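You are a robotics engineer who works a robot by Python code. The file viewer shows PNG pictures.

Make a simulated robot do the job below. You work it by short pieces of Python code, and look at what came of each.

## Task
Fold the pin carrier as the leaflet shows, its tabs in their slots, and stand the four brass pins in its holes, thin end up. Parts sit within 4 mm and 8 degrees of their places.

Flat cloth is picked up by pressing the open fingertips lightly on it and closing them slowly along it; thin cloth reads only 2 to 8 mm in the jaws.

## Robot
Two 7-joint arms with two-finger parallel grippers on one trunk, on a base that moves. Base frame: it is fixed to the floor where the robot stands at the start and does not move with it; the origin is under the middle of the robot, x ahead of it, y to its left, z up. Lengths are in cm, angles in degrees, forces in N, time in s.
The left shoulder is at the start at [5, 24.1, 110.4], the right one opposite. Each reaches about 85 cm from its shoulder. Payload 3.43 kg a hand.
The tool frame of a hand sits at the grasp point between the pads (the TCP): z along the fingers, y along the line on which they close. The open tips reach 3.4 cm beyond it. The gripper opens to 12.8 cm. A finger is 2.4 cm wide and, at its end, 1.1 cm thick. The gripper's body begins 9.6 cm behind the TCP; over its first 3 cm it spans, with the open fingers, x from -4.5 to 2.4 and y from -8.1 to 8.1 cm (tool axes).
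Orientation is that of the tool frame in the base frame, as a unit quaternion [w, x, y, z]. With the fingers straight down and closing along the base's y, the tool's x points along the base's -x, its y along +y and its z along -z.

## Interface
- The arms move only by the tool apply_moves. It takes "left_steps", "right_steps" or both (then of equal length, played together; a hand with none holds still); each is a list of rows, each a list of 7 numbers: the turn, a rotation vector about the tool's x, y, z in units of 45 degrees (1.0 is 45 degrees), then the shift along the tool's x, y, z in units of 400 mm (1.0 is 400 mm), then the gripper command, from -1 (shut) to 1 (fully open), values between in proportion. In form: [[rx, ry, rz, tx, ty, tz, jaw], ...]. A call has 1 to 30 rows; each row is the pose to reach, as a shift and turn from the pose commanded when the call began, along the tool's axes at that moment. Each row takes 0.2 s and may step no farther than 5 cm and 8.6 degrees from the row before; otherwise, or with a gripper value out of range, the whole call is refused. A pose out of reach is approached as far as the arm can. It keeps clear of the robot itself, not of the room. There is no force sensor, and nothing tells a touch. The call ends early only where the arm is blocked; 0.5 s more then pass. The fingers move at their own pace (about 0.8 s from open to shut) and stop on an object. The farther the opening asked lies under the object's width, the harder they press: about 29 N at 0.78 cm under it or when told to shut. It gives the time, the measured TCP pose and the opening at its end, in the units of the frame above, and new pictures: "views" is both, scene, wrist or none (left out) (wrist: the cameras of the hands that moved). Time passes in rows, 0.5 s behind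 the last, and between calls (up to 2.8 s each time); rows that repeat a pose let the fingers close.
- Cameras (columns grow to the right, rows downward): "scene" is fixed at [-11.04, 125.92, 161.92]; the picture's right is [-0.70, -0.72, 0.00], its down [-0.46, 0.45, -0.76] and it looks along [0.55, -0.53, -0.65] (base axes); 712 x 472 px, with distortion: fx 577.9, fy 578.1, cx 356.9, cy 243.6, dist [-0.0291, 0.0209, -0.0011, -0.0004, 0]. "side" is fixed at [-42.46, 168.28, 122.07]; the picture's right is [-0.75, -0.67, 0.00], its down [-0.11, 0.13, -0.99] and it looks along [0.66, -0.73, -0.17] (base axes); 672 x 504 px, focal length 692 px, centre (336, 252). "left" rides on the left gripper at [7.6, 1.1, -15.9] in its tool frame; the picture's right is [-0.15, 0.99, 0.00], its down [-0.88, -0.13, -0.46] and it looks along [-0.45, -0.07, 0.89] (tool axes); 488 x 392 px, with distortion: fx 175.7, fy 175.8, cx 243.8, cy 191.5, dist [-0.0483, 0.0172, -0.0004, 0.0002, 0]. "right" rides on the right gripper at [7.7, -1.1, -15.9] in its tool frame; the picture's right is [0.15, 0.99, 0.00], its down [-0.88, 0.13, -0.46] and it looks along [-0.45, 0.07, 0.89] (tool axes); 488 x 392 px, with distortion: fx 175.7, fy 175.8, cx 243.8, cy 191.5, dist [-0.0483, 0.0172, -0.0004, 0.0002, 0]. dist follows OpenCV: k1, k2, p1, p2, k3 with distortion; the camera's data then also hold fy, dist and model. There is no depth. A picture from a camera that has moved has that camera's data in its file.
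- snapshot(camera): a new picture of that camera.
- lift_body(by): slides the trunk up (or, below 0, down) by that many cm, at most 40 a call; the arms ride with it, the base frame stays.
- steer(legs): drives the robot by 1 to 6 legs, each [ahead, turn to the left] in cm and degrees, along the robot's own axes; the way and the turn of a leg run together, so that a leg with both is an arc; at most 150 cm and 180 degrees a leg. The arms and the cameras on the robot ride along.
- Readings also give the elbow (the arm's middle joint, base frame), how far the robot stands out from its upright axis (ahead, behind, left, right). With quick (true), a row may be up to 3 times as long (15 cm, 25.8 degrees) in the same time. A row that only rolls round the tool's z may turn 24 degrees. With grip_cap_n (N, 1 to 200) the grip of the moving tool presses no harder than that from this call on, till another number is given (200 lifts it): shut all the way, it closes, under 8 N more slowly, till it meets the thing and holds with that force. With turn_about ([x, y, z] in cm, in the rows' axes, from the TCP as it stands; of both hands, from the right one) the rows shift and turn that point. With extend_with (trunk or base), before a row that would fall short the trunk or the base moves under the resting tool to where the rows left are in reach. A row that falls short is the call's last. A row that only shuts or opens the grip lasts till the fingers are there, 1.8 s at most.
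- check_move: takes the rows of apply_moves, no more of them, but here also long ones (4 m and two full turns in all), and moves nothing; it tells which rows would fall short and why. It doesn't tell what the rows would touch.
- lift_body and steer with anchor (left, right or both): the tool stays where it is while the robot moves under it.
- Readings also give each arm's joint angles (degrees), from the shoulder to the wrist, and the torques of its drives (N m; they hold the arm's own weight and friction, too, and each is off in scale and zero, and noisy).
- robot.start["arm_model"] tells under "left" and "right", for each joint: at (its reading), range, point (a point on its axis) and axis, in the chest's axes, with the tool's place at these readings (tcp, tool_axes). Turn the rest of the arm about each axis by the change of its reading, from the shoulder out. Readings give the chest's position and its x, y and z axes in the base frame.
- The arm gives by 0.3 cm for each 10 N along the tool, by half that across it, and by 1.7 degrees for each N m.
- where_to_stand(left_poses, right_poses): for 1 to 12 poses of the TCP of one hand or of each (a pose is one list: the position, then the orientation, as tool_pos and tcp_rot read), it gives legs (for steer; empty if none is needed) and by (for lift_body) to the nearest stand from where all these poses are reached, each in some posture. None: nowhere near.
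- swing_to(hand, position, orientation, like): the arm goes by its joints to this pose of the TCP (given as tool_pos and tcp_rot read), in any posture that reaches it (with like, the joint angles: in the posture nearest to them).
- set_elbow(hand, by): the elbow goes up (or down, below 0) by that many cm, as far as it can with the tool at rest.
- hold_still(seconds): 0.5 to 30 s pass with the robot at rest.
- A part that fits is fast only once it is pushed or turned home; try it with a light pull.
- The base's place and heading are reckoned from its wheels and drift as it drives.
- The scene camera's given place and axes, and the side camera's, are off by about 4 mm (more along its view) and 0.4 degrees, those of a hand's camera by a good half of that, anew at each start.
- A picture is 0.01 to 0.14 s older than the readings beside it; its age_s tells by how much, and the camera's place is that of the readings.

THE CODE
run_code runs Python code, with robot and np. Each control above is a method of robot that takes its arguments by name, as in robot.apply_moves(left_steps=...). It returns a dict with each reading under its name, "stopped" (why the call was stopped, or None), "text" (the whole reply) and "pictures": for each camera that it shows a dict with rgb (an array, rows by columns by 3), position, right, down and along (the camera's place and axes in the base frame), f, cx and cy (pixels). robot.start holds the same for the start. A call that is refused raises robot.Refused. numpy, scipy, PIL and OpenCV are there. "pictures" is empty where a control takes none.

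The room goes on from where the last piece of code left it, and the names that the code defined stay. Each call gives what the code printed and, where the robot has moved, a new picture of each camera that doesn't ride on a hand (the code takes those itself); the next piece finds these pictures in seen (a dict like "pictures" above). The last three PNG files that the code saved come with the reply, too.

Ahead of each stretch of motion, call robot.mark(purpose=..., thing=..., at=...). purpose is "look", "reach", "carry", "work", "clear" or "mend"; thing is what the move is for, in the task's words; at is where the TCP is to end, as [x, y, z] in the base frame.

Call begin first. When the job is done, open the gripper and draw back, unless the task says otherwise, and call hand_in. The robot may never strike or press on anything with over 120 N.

Request:
begin()

```text
The code runs in /workdir/runs/start0.
clock: 0.0
left_tool_pos: [33.78, 42.33, 111.0]
left_tcp_rot: [0.0, 0.0, 1.0, -0.001]
left_opening: 12.82
left_joint angles: [4.6, 121.9, 16.3, 101.4, 126.2, -101.8, 18.6]
left_joint torques: [5.25, 9.43, 4.72, -2.54, -0.11, -0.1, 0.11]
left_elbow: [5.56, 50.17, 127.3]
right_tool_pos: [36.66, 5.99, 111.15]
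right_tcp_rot: [0.001, 0.0, 1.0, -0.001]
right_opening: 12.81
right_joint angles: [116.1, -0.5, -75.0, 77.3, -66.4, 108.7, -94.8]
right_joint torques: [12.31, 2.53, 4.87, -1.39, -0.01, -0.09, 0.02]
right_elbow: [32.49, -21.88, 124.12]
trunk travel left (down, up): [-27.5, 12.6]
robot x, y, heading: [-0.09, -0.06, 0.0]
stands out: [41.3, 28.0, 57.2, 29.5]
chest position: [0.06, 0.04, 110.39]
chest axes: [[1.0, 0.0, 0.0], [0.0, 1.0, 0.0], [0.0, 0.0, 1.0]]
at 0 s; pictures: scene, side
```

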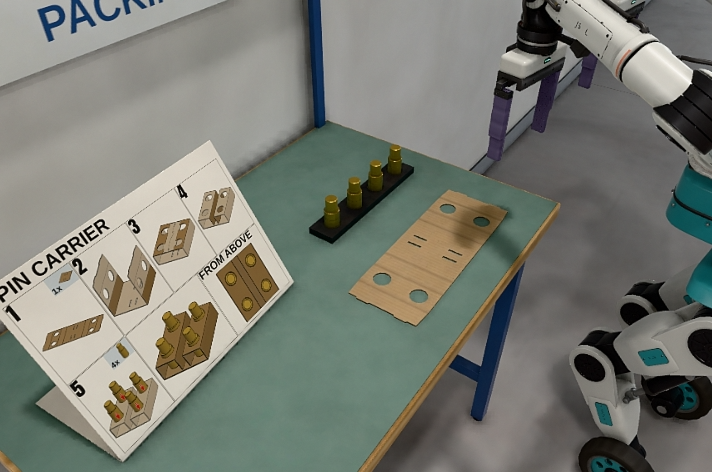

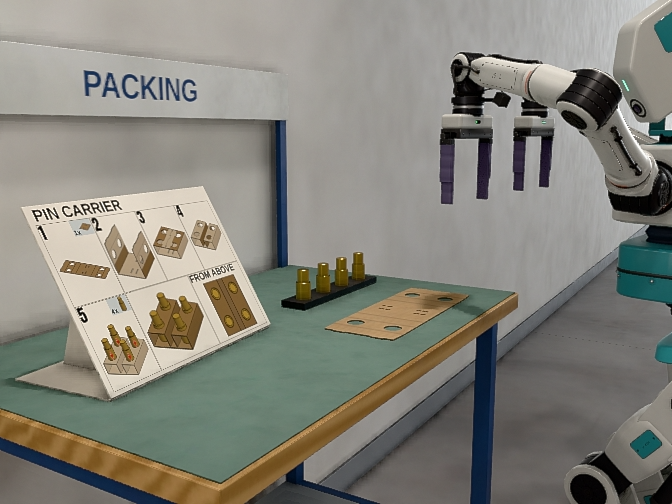

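```python
from PIL import Image
import cv2, json
print(robot.start.keys())
P=robot.start['pictures']
for k,v in P.items():
    print(k,{a:(b if a!='rgb' else b.shape) for a,b in v.items()})
def crop(im,box,s,name):
    Image.fromarray(im).crop(box).resize((int((box[2]-box[0])*s),int((box[3]-box[1])*s)),Image.LANCZOS).save(name)
crop(P['scene']['rgb'],(0,130,310,472),4,'a.png')
crop(P['side']['rgb'],(10,175,280,410),5,'b.png')
crop(P['scene']['rgb'],(290,130,530,340),5,'c.png')
print(robot.start['arm_model'])
```

```text
dict_keys(['stopped', 'text', 'clock', 'left_tool_pos', 'left_tcp_rot', 'left_opening', 'left_joint angles', 'left_joint torques', 'left_elbow', 'right_tool_pos', 'right_tcp_rot', 'right_opening', 'right_joint angles', 'right_joint torques', 'right_elbow', 'trunk travel left (down, up)', 'robot x, y, heading', 'stands out', 'chest position', 'chest axes', 'pictures', 'arm_model'])
scene {'position': array([-11.04, 125.92, 161.92]), 'right': array([-0.6986, -0.7155,  0.    ]), 'down': array([-0.4632,  0.4523, -0.7621]), 'along': array([ 0.5453, -0.5324, -0.6474]), 'f': 577.9, 'cx': 356.9, 'cy': 243.6, 'fy': 578.1, 'dist': array([-0.0291,  0.0209, -0.0011, -0.0004,  0.    ]), 'model': 'radial', 'age_s': 0.095, 'rgb': (472, 712, 3)}
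right {'position': array([ 29.27,   4.86, 127.06]), 'right': array([-0.1451,  0.9894,  0.0012]), 'down': array([0.8806, 0.1285, 0.4561]), 'along': array([ 0.4512,  0.0672, -0.8899]), 'f': 175.7, 'cx': 243.8, 'cy': 191.5, 'fy': 175.8, 'dist': array([-0.0483,  0.0172, -0.0004,  0.0002,  0.    ]), 'model': 'radial', 'age_s': 0.09, 'rgb': (392, 488, 3)}
left {'position': array([ 26.06,  43.44, 126.88]), 'right': array([ 1.445e-01,  9.895e-01, -7.000e-04]), 'down': array([ 0.8807, -0.1282,  0.456 ]), 'along': array([ 0.4511, -0.0665, -0.89  ]), 'f': 175.7, 'cx': 243.8, 'cy': 191.5, 'fy': 175.8, 'dist': array([-0.0483,  0.0172, -0.0004,  0.0002,  0.    ]), 'model': 'radial', 'age_s': 0.096, 'rgb': (392, 488, 3)}
side {'position': array([-42.46, 168.28, 122.07]), 'right': array([-0.7453, -0.6668,  0.    ]), 'down': array([-0.1138,  0.1272, -0.9853]), 'along': array([ 0.657 , -0.7343, -0.1707]), 'f': 692.4, 'cx': 336.0, 'cy': 252.0, 'age_s': 0.097, 'rgb': (504, 672, 3)}
{'left': {'at': [4.56, 121.89, 16.29, 101.37, 126.19, -101.75, 18.63], 'range': [[-66.0, 170.0], [-23.0, 147.0], [-147.0, 147.0], [2.0, 144.0], [-164.0, 164.0], [-115.0, 115.0], [-172.0, 172.0]], 'point': [[5.0, 17.67, 0.0], [5.0, 24.11, 0.0], [4.61, 32.01, 4.9], [5.57, 50.14, 16.95], [14.77, 48.75, 20.07], [33.69, 42.37, 24.22], [33.69, 42.37, 18.72]], 'axis': [[0.0, -1.0, 0.0], [0.9968, 0.0, 0.0795], [0.042, -0.8491, -0.5266], [0.3445, 0.507, -0.7901], [-0.9277, 0.3126, -0.2039], [-0.3193, -0.9476, 0.0], [-0.0002, 0.0, 1.0]], 'slides': [False, False, False, False, False, False, False], 'tcp': [33.7, 42.37, 0.62], 'tool_axes': [[-1.0, -0.0001, -0.0002], [-0.0001, 1.0, 0.0], [0.0002, 0.0, -1.0]]}, 'right': {'at': [116.08, -0.49, -75.0, 77.31, -66.45, 108.65, -94.78], 'range': [[-66.0, 170.0], [-23.0, 147.0], [-147.0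, 147.0], [2.0, 144.0], [-164.0, 164.0], [-115.0, 115.0], [-172.0, 172.0]], 'point': [[5.0, -17.68, 0.0], [5.0, -24.12, 0.0], [13.35, -24.04, 4.09], [32.6, -21.92, 14.09], [35.16, -13.26, 17.91], [36.78, 6.0, 24.44], [36.78, 6.0, 18.94]], 'axis': [[0.0, -1.0, 0.0], [0.4397, 0.0, -0.8982], [0.8981, 0.0086, 0.4396], [-0.4227, -0.2589, 0.8685], [0.079, 0.9442, 0.3199], [-0.9965, 0.0834, -0.0001], [0.0001, 0.0, -1.0]], 'slides': [False, False, False, False, False, False, False], 'tcp': [36.78, 6.0, 0.84], 'tool_axes': [[-1.0, 0.0, -0.0001], [0.0, 1.0, 0.0], [0.0001, 0.0, -1.0]]}}
at 0 s; pictures: a.png, b.png, c.png
```

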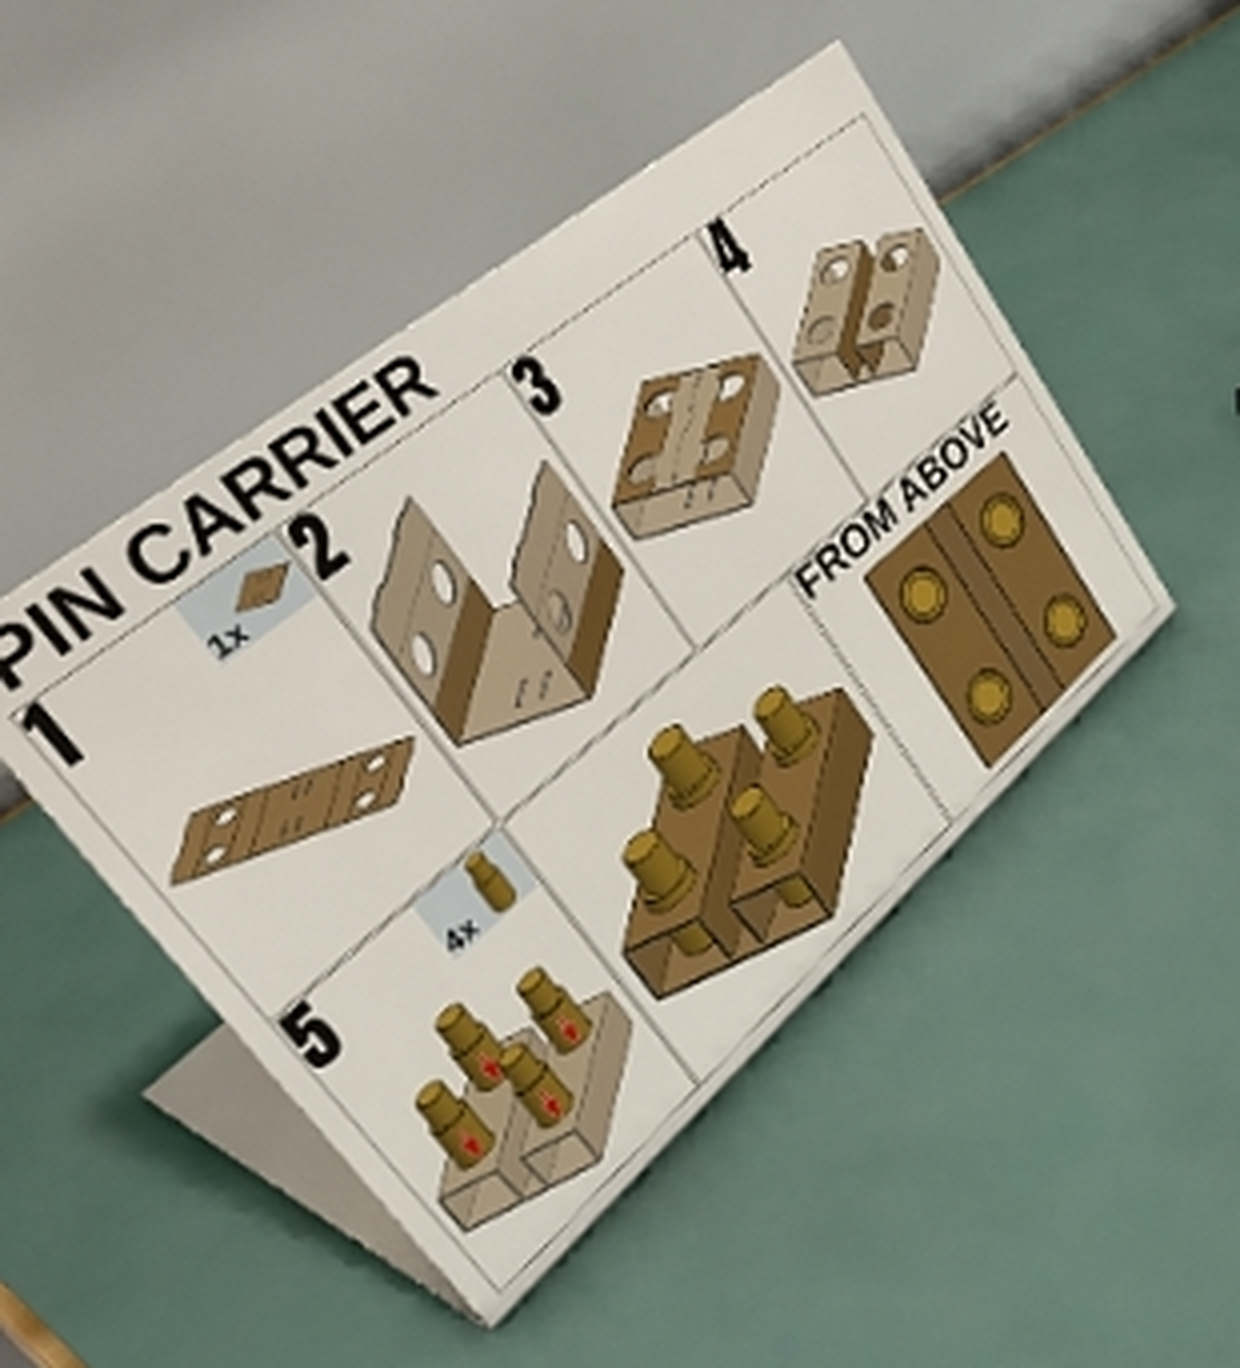

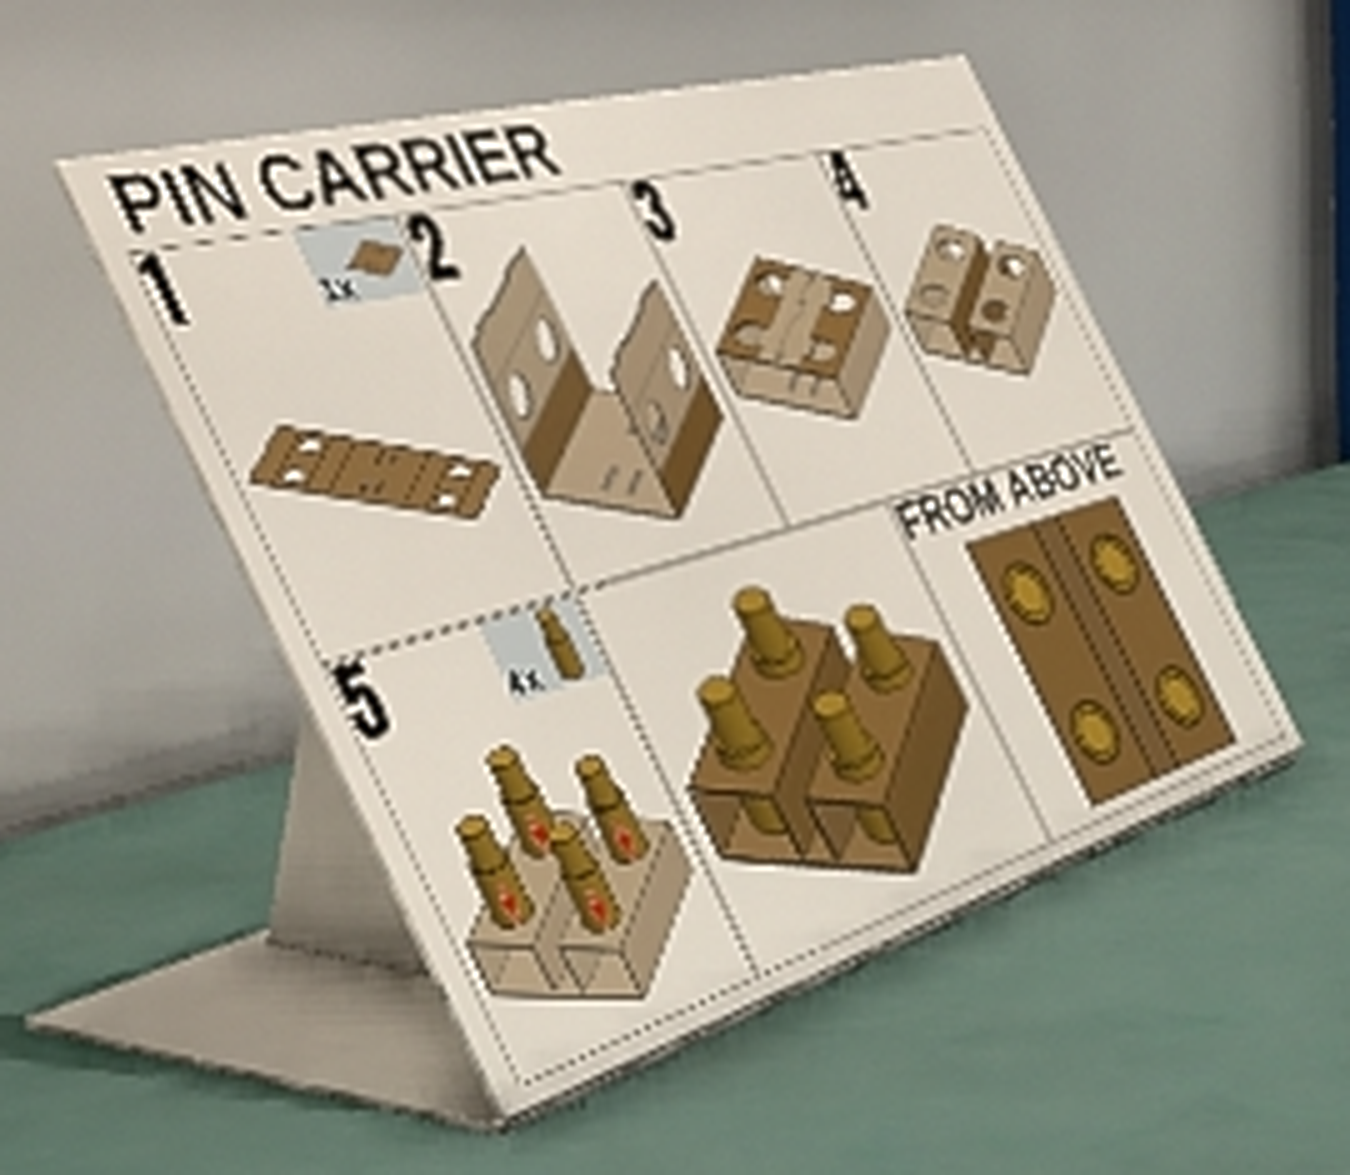

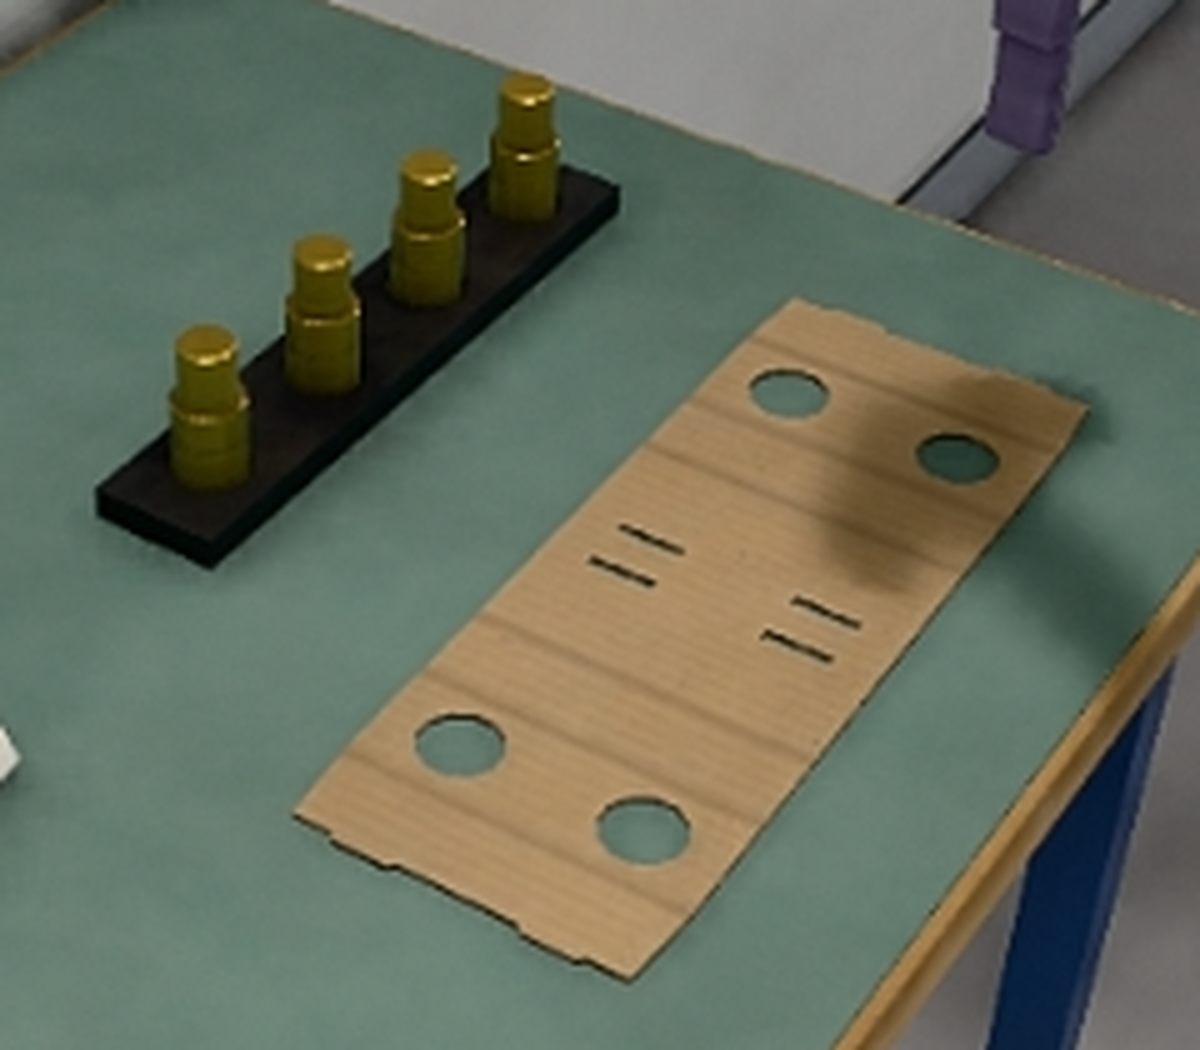

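```python
crop(P['left']['rgb'],(0,0,488,392),3,'a.png')
crop(P['right']['rgb'],(0,0,488,392),3,'b.png')
crop(P['side']['rgb'],(270,230,530,360),6,'c.png')
```

```text
at 0 s; pictures: a.png, b.png, c.png
```

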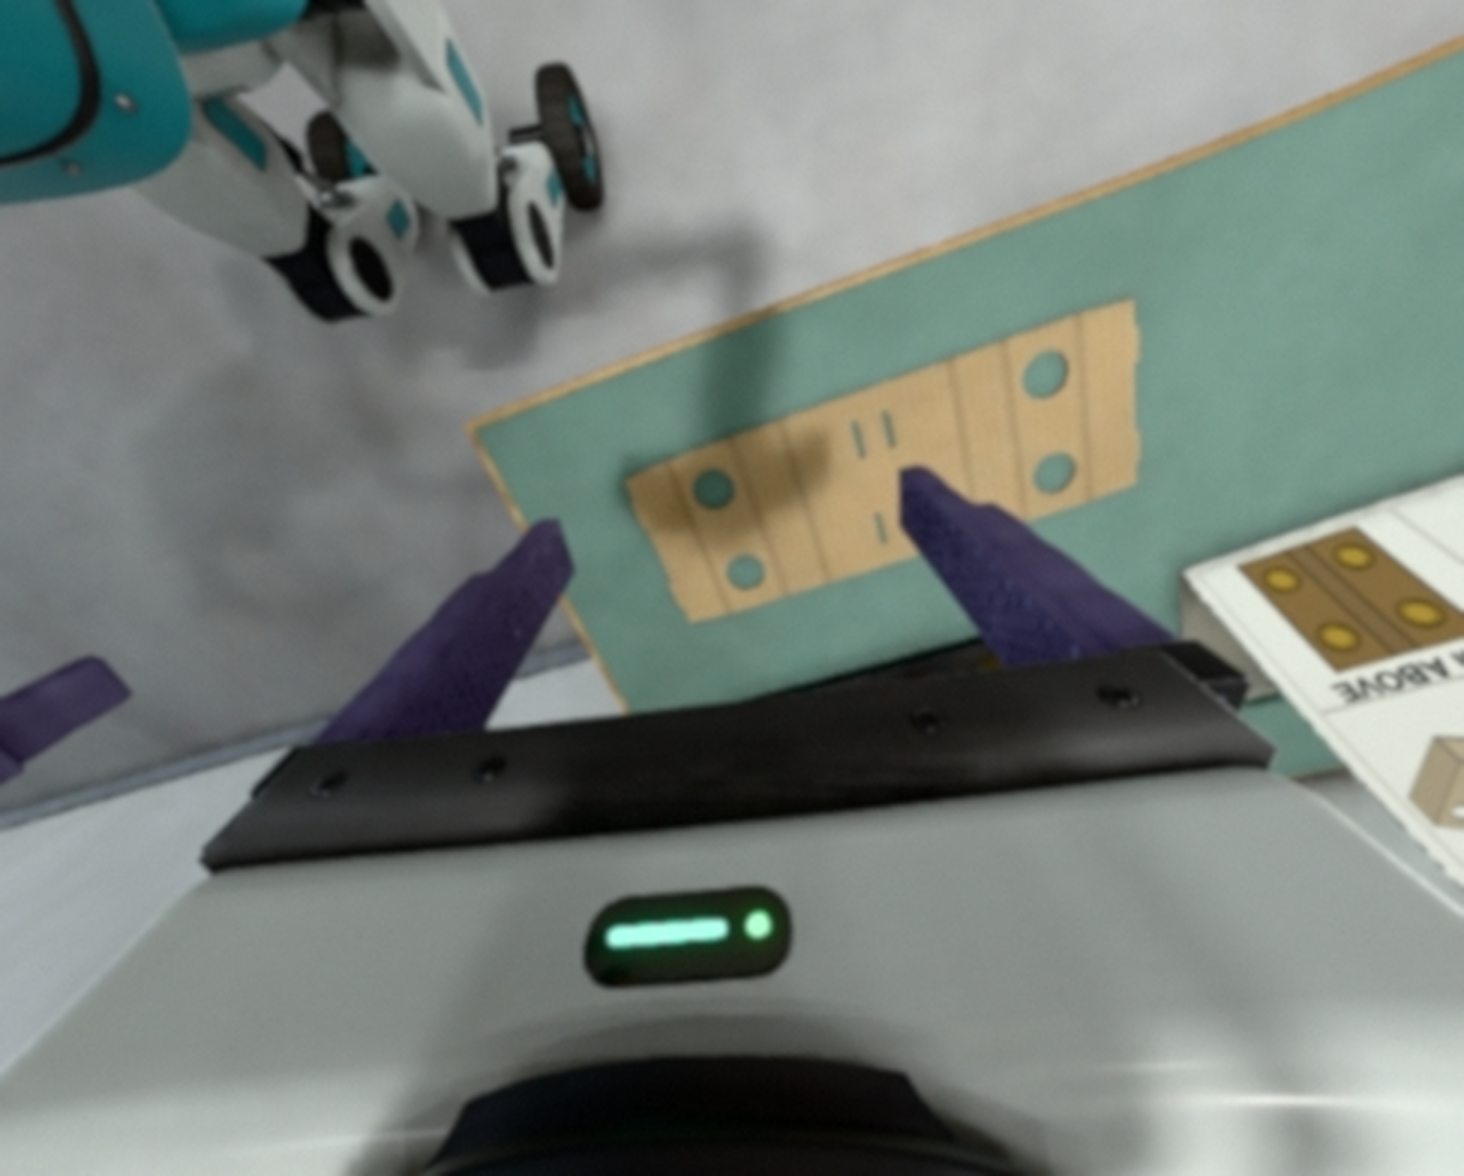

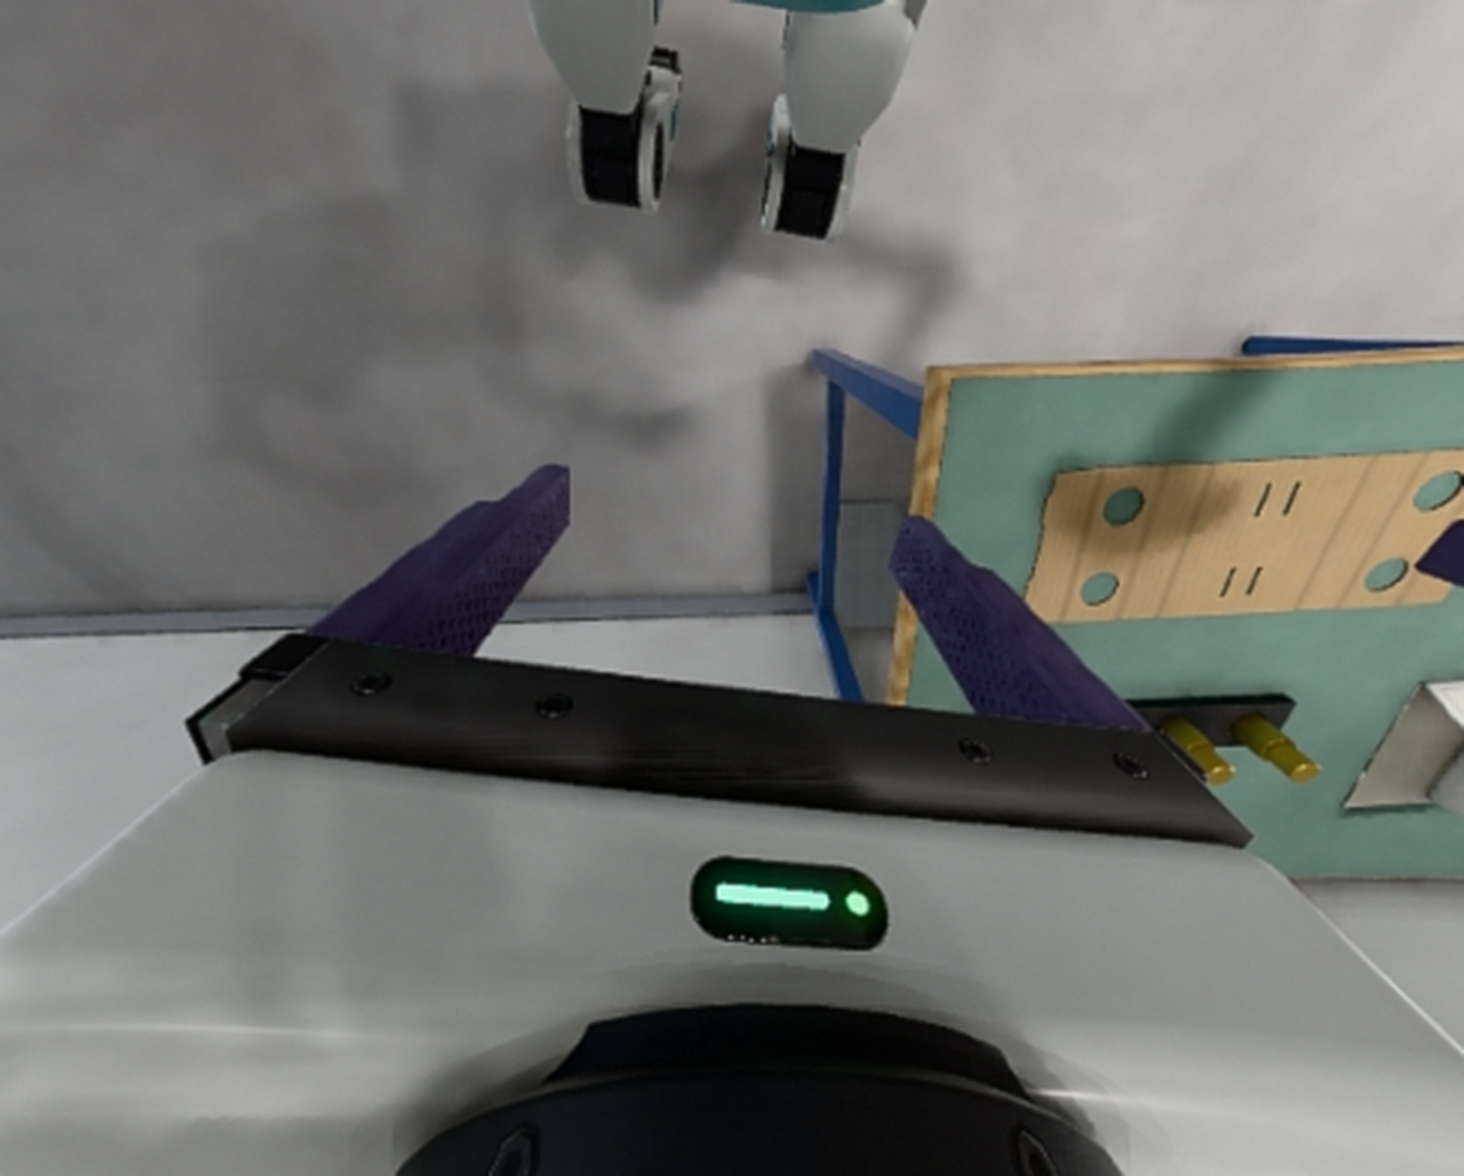

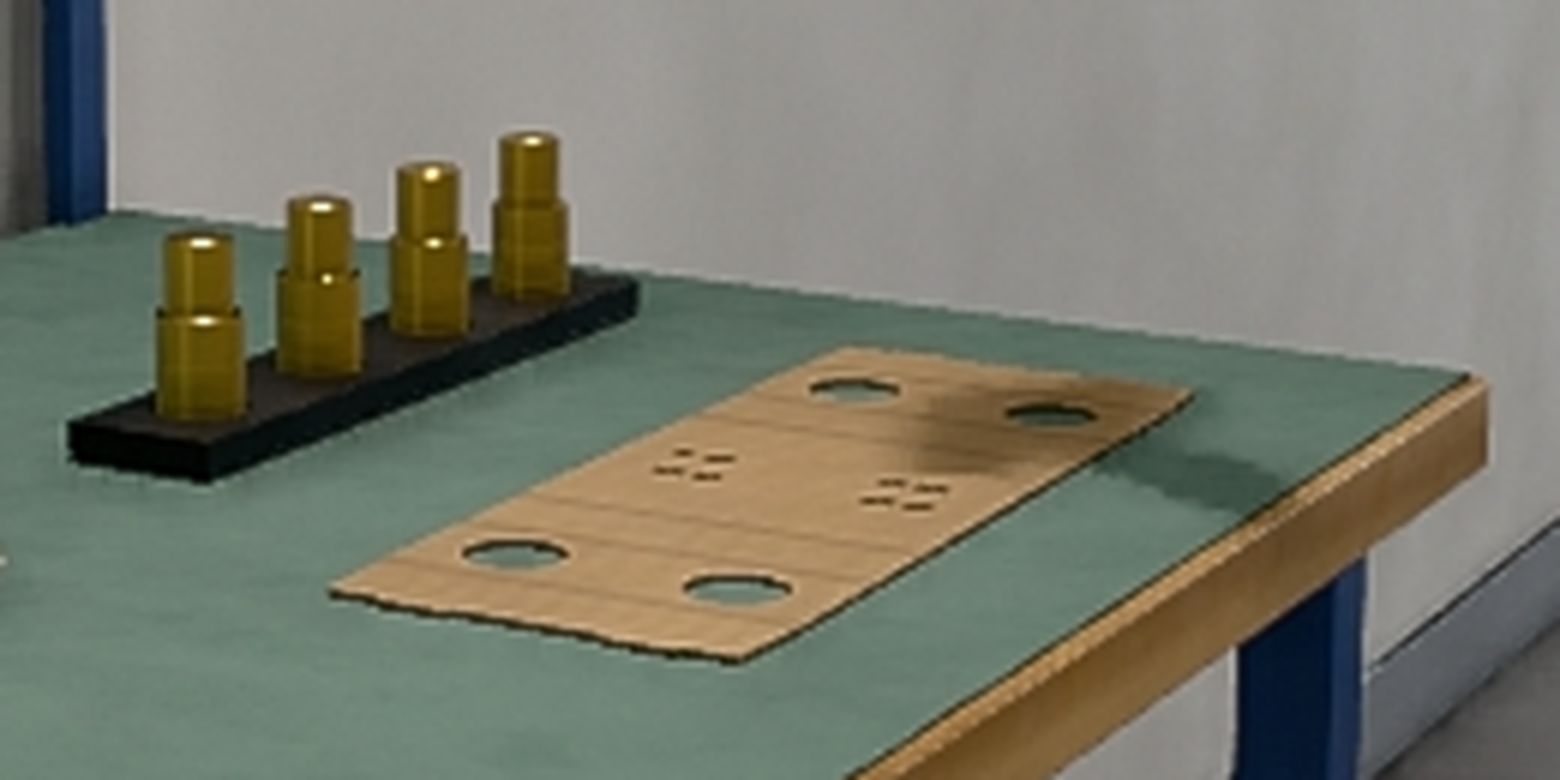

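```python
from scipy.spatial.transform import Rotation as Rot
from scipy.optimize import least_squares
np.set_printoptions(precision=2,suppress=True,linewidth=150)
def camK(c):
    K=np.array([[c['f'],0,c['cx']],[0,c.get('fy',c['f']),c['cy']],[0,0,1.]])
    return K,np.array(c.get('dist',np.zeros(5)),float)
def camR(c): return np.array([c['right'],c['down'],c['along']],float)
def ray(c,uv):
    K,d=camK(c)
    p=cv2.undistortPointsIter(np.array(uv,float).reshape(-1,1,2),K,d,None,None,(cv2.TERM_CRITERIA_COUNT,50,0)).reshape(-1,2)
    v=np.c_[p,np.ones(len(p))]@camR(c)
    v/=np.linalg.norm(v,axis=1)[:,None]
    return v if np.ndim(uv)>1 else v[0]
def proj(c,X):
    K,d=camK(c)
    Xc=(np.array(X,float).reshape(-1,3)-c['position'])@camR(c).T
    x=Xc[:,0]/Xc[:,2];y=Xc[:,1]/Xc[:,2];r2=x*x+y*y
    k=1+d[0]*r2+d[1]*r2*r2+d[4]*r2**3
    xd=x*k+2*d[2]*x*y+d[3]*(r2+2*x*x); yd=y*k+d[2]*(r2+2*y*y)+2*d[3]*x*y
    o=np.c_[K[0,0]*xd+K[0,2],K[1,1]*yd+K[1,2]]
    return o if np.ndim(X)>1 else o[0]
def onz(c,uv,z):
    v=ray(c,uv); return c['position']+v*((z-c['position'][2])/v[...,2])[...,None]
def tri(obs):
    A=np.zeros((3,3));b=np.zeros(3)
    for c,uv in obs:
        v=ray(c,uv);M=np.eye(3)-np.outer(v,v);A+=M;b+=M@c['position']
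    X=np.linalg.solve(A,b)
    return X,[np.round(proj(c,X)-uv,1) for c,uv in obs]
def un(box,s): return lambda x,y:np.array([box[0]+x/s-.5,box[1]+y/s-.5])
S=un((290,130),5);D=un((270,230),6);H=un((0,0),3)
pts={
'c_far_L':dict(scene=S(293,817),side=D(329,592),left=H(1137,484)),
'c_near_L':dict(scene=S(630,981),side=D(742,657),left=H(1134,299)),
'c_far_R':dict(scene=S(796,297),side=D(838,347),left=H(692,623),right=H(1022,622)),
'c_near_R':dict(scene=S(1088,407),side=D(1195,391),left=H(626,482),right=H(1058,473)),
'h_far_L':dict(scene=S(460,744),side=D(516,553),left=H(1054,472),right=H(1386,574)),
'h_near_L':dict(scene=S(644,830),side=D(738,589),left=H(1045,374),right=H(1438,490)),
'h_far_R':dict(scene=S(789,393),side=D(854,391),left=H(745,572),right=H(1100,588)),
'h_near_R':dict(scene=S(957,458),side=D(1050,414),left=H(713,488),right=H(1123,506)),
'pin1':dict(scene=S(207,343),side=D(199,240),right=H(1303,771)),
'pin2':dict(scene=S(323,252),side=D(320,203),right=H(1219,774)),
'pin3':dict(scene=S(429,166),side=D(428,170)),
'pin4':dict(scene=S(527,88),side=D(529,138)),
'tablecorner':dict(side=D(1478,375),left=H(468,426),right=H(932,367)),
}
for k,o in pts.items():
    print(k,*tri([(P[c],uv) for c,uv in o.items()]))
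```

```text
c_far_L [43.84 74.69 85.55] [array([-0.3,  2.7]), array([ 1.6, -1.2]), array([-0.1,  1.7])]
c_near_L [29.74 71.74 85.63] [array([0.4, 2.6]), array([ 1.6, -1.3]), array([-0.1,  2.4])]
c_far_R [51.66 35.8  85.68] [array([-1. ,  3.3]), array([ 3. , -0.6]), array([-0.2,  1.4]), array([0.2, 1.7])]
c_near_R [37.46 32.96 85.76] [array([0. , 2.8]), array([ 1.7, -1.2]), array([-0.2,  0.9]), array([-0. ,  1.6])]
h_far_L [41.9  67.56 85.57] [array([0.6, 3.7]), array([ 2.4, -0.5]), array([-0.1,  2. ]), array([0.7, 1.5])]
h_near_L [34.08 65.91 85.55] [array([0.8, 3.5]), array([ 2.5, -0.7]), array([-0.3,  2.3]), array([0.7, 1.4])]
h_far_R [47.11 41.48 85.68] [array([0.3, 3.3]), array([ 2.1, -0.9]), array([0.3, 1.3]), array([-0.1,  1.6])]
h_near_R [39.28 39.87 85.7 ] [array([0.3, 3. ]), array([ 2.4, -0.7]), array([0.1, 2. ]), array([0.3, 1.4])]
pin1 [60.02 63.91 93.05] [array([-0.2,  3.4]), array([ 1.8, -0.5]), array([0.3, 2.5])]
pin2 [61.42 56.05 93.1 ] [array([-0.2,  3.1]), array([ 1.7, -0.4]), array([0.2, 2.5])]
pin3 [64.49 46.74 92.6 ] [array([-0.9, -0.1]), array([0.8, 0.1])]
pin4 [65.86 38.88 92.71] [array([-0.9, -0.1]), array([0.8, 0.1])]
tablecorner [31.43 21.03 84.57] [array([3.3, 1.7]), array([-0.7,  1.2]), array([1.7, 2.6])]
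at 0 s; pictures: none, as the robot has not moved
```

```python
def rectify(c,O,ex,ey,xr,yr,s=30):
    xs=np.arange(xr[0],xr[1],1/s);ys=np.arange(yr[0],yr[1],1/s)
    X,Y=np.meshgrid(xs,ys)
    W=O+X[...,None]*ex+Y[...,None]*ey
    uv=proj(c,W.reshape(-1,3)).reshape(*X.shape,2).astype(np.float32)
    return cv2.remap(c['rgb'],uv[...,0],uv[...,1],cv2.INTER_CUBIC)
O=np.array([40.65,53.75,85.6]);a=np.radians(11.4)
eL=np.array([-np.sin(a),np.cos(a),0]);eW=np.array([np.cos(a),np.sin(a),0])
ims=[rectify(P[k],O,eL,eW,(-23,23),(-9,9),30) for k in ['scene','left','right']]
Image.fromarray(np.vstack(ims)).save('a.png')
crop(P['scene']['rgb'],(340,250,460,335),12,'b.png')
crop(P['side']['rgb'],(315,280,480,345),9,'c.png')
```

```text
at 0 s; pictures: a.png, b.png, c.png
```

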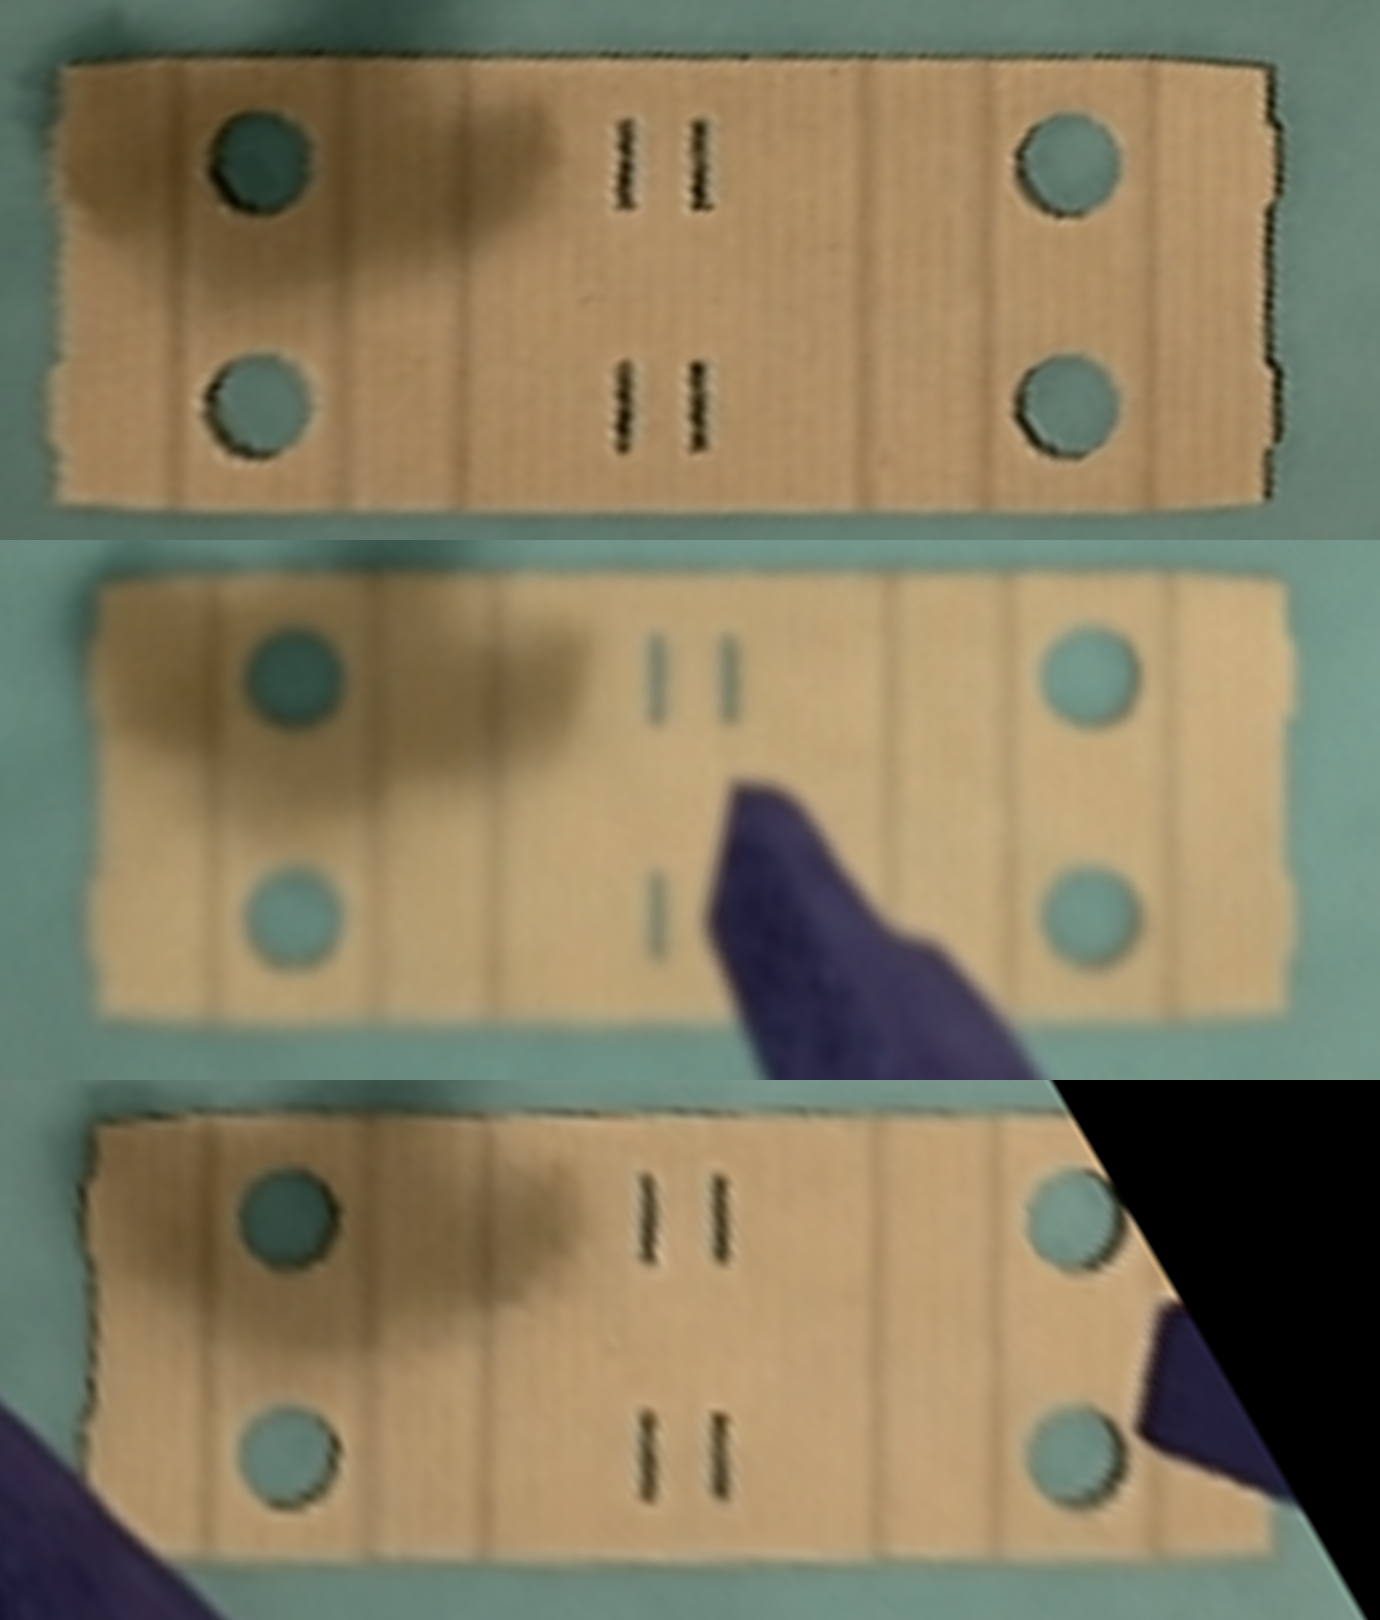

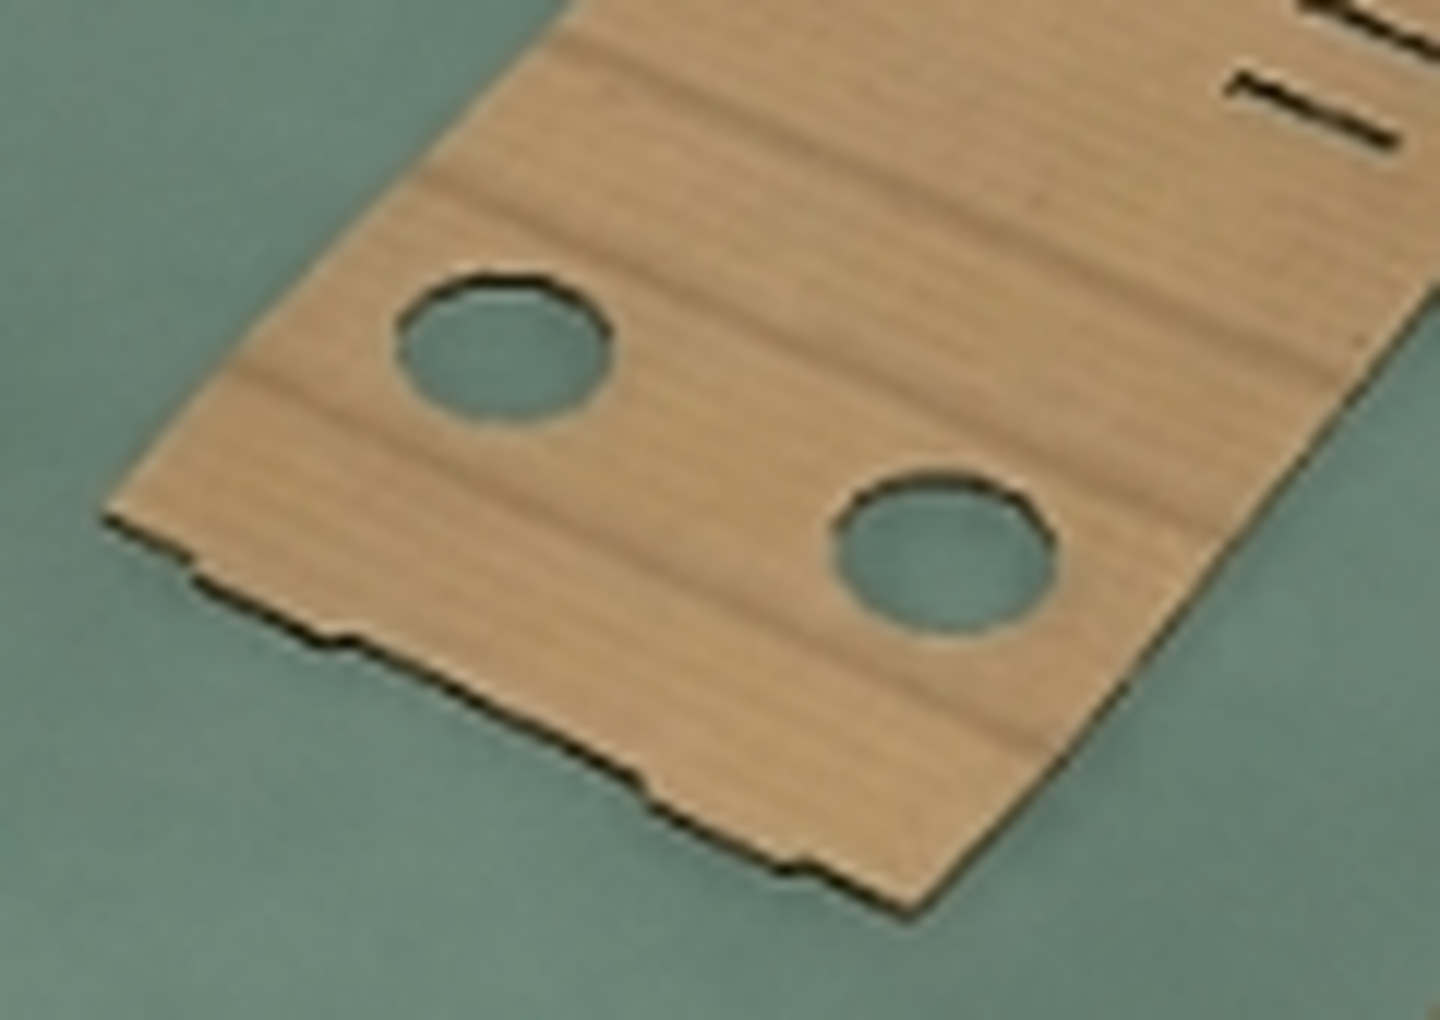

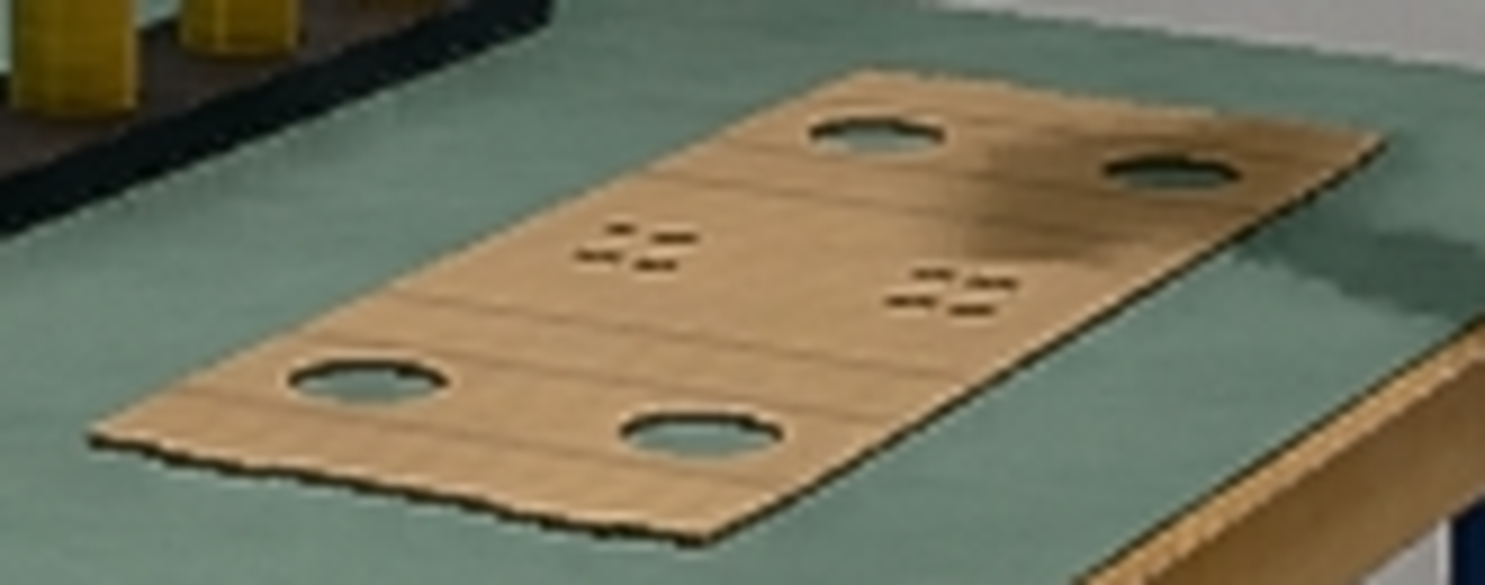

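```python
crop(P['side']['rgb'],(420,40,580,215),7,'a.png')
crop(P['scene']['rgb'],(470,0,620,170),7,'b.png')
ims=[rectify(P[k],O,eL,eW,(-38,45),(-20,30),12) for k in ['scene','left']]
Image.fromarray(np.vstack(ims)).save('c.png')
print(robot.start['text'])
print([m for m in dir(robot) if not m.startswith('_')])
```

```text
clock: 0.0
left_tool_pos: [33.78, 42.33, 111.0]
left_tcp_rot: [0.0, 0.0, 1.0, -0.001]
left_opening: 12.82
left_joint angles: [4.6, 121.9, 16.3, 101.4, 126.2, -101.8, 18.6]
left_joint torques: [5.25, 9.43, 4.72, -2.54, -0.11, -0.1, 0.11]
left_elbow: [5.56, 50.17, 127.3]
right_tool_pos: [36.66, 5.99, 111.15]
right_tcp_rot: [0.001, 0.0, 1.0, -0.001]
right_opening: 12.81
right_joint angles: [116.1, -0.5, -75.0, 77.3, -66.4, 108.7, -94.8]
right_joint torques: [12.31, 2.53, 4.87, -1.39, -0.01, -0.09, 0.02]
right_elbow: [32.49, -21.88, 124.12]
trunk travel left (down, up): [-27.5, 12.6]
robot x, y, heading: [-0.09, -0.06, 0.0]
stands out: [41.3, 28.0, 57.2, 29.5]
chest position: [0.06, 0.04, 110.39]
chest axes: [[1.0, 0.0, 0.0], [0.0, 1.0, 0.0], [0.0, 0.0, 1.0]]
['Refused', 'start']
at 0 s; pictures: a.png, b.png, c.png
```

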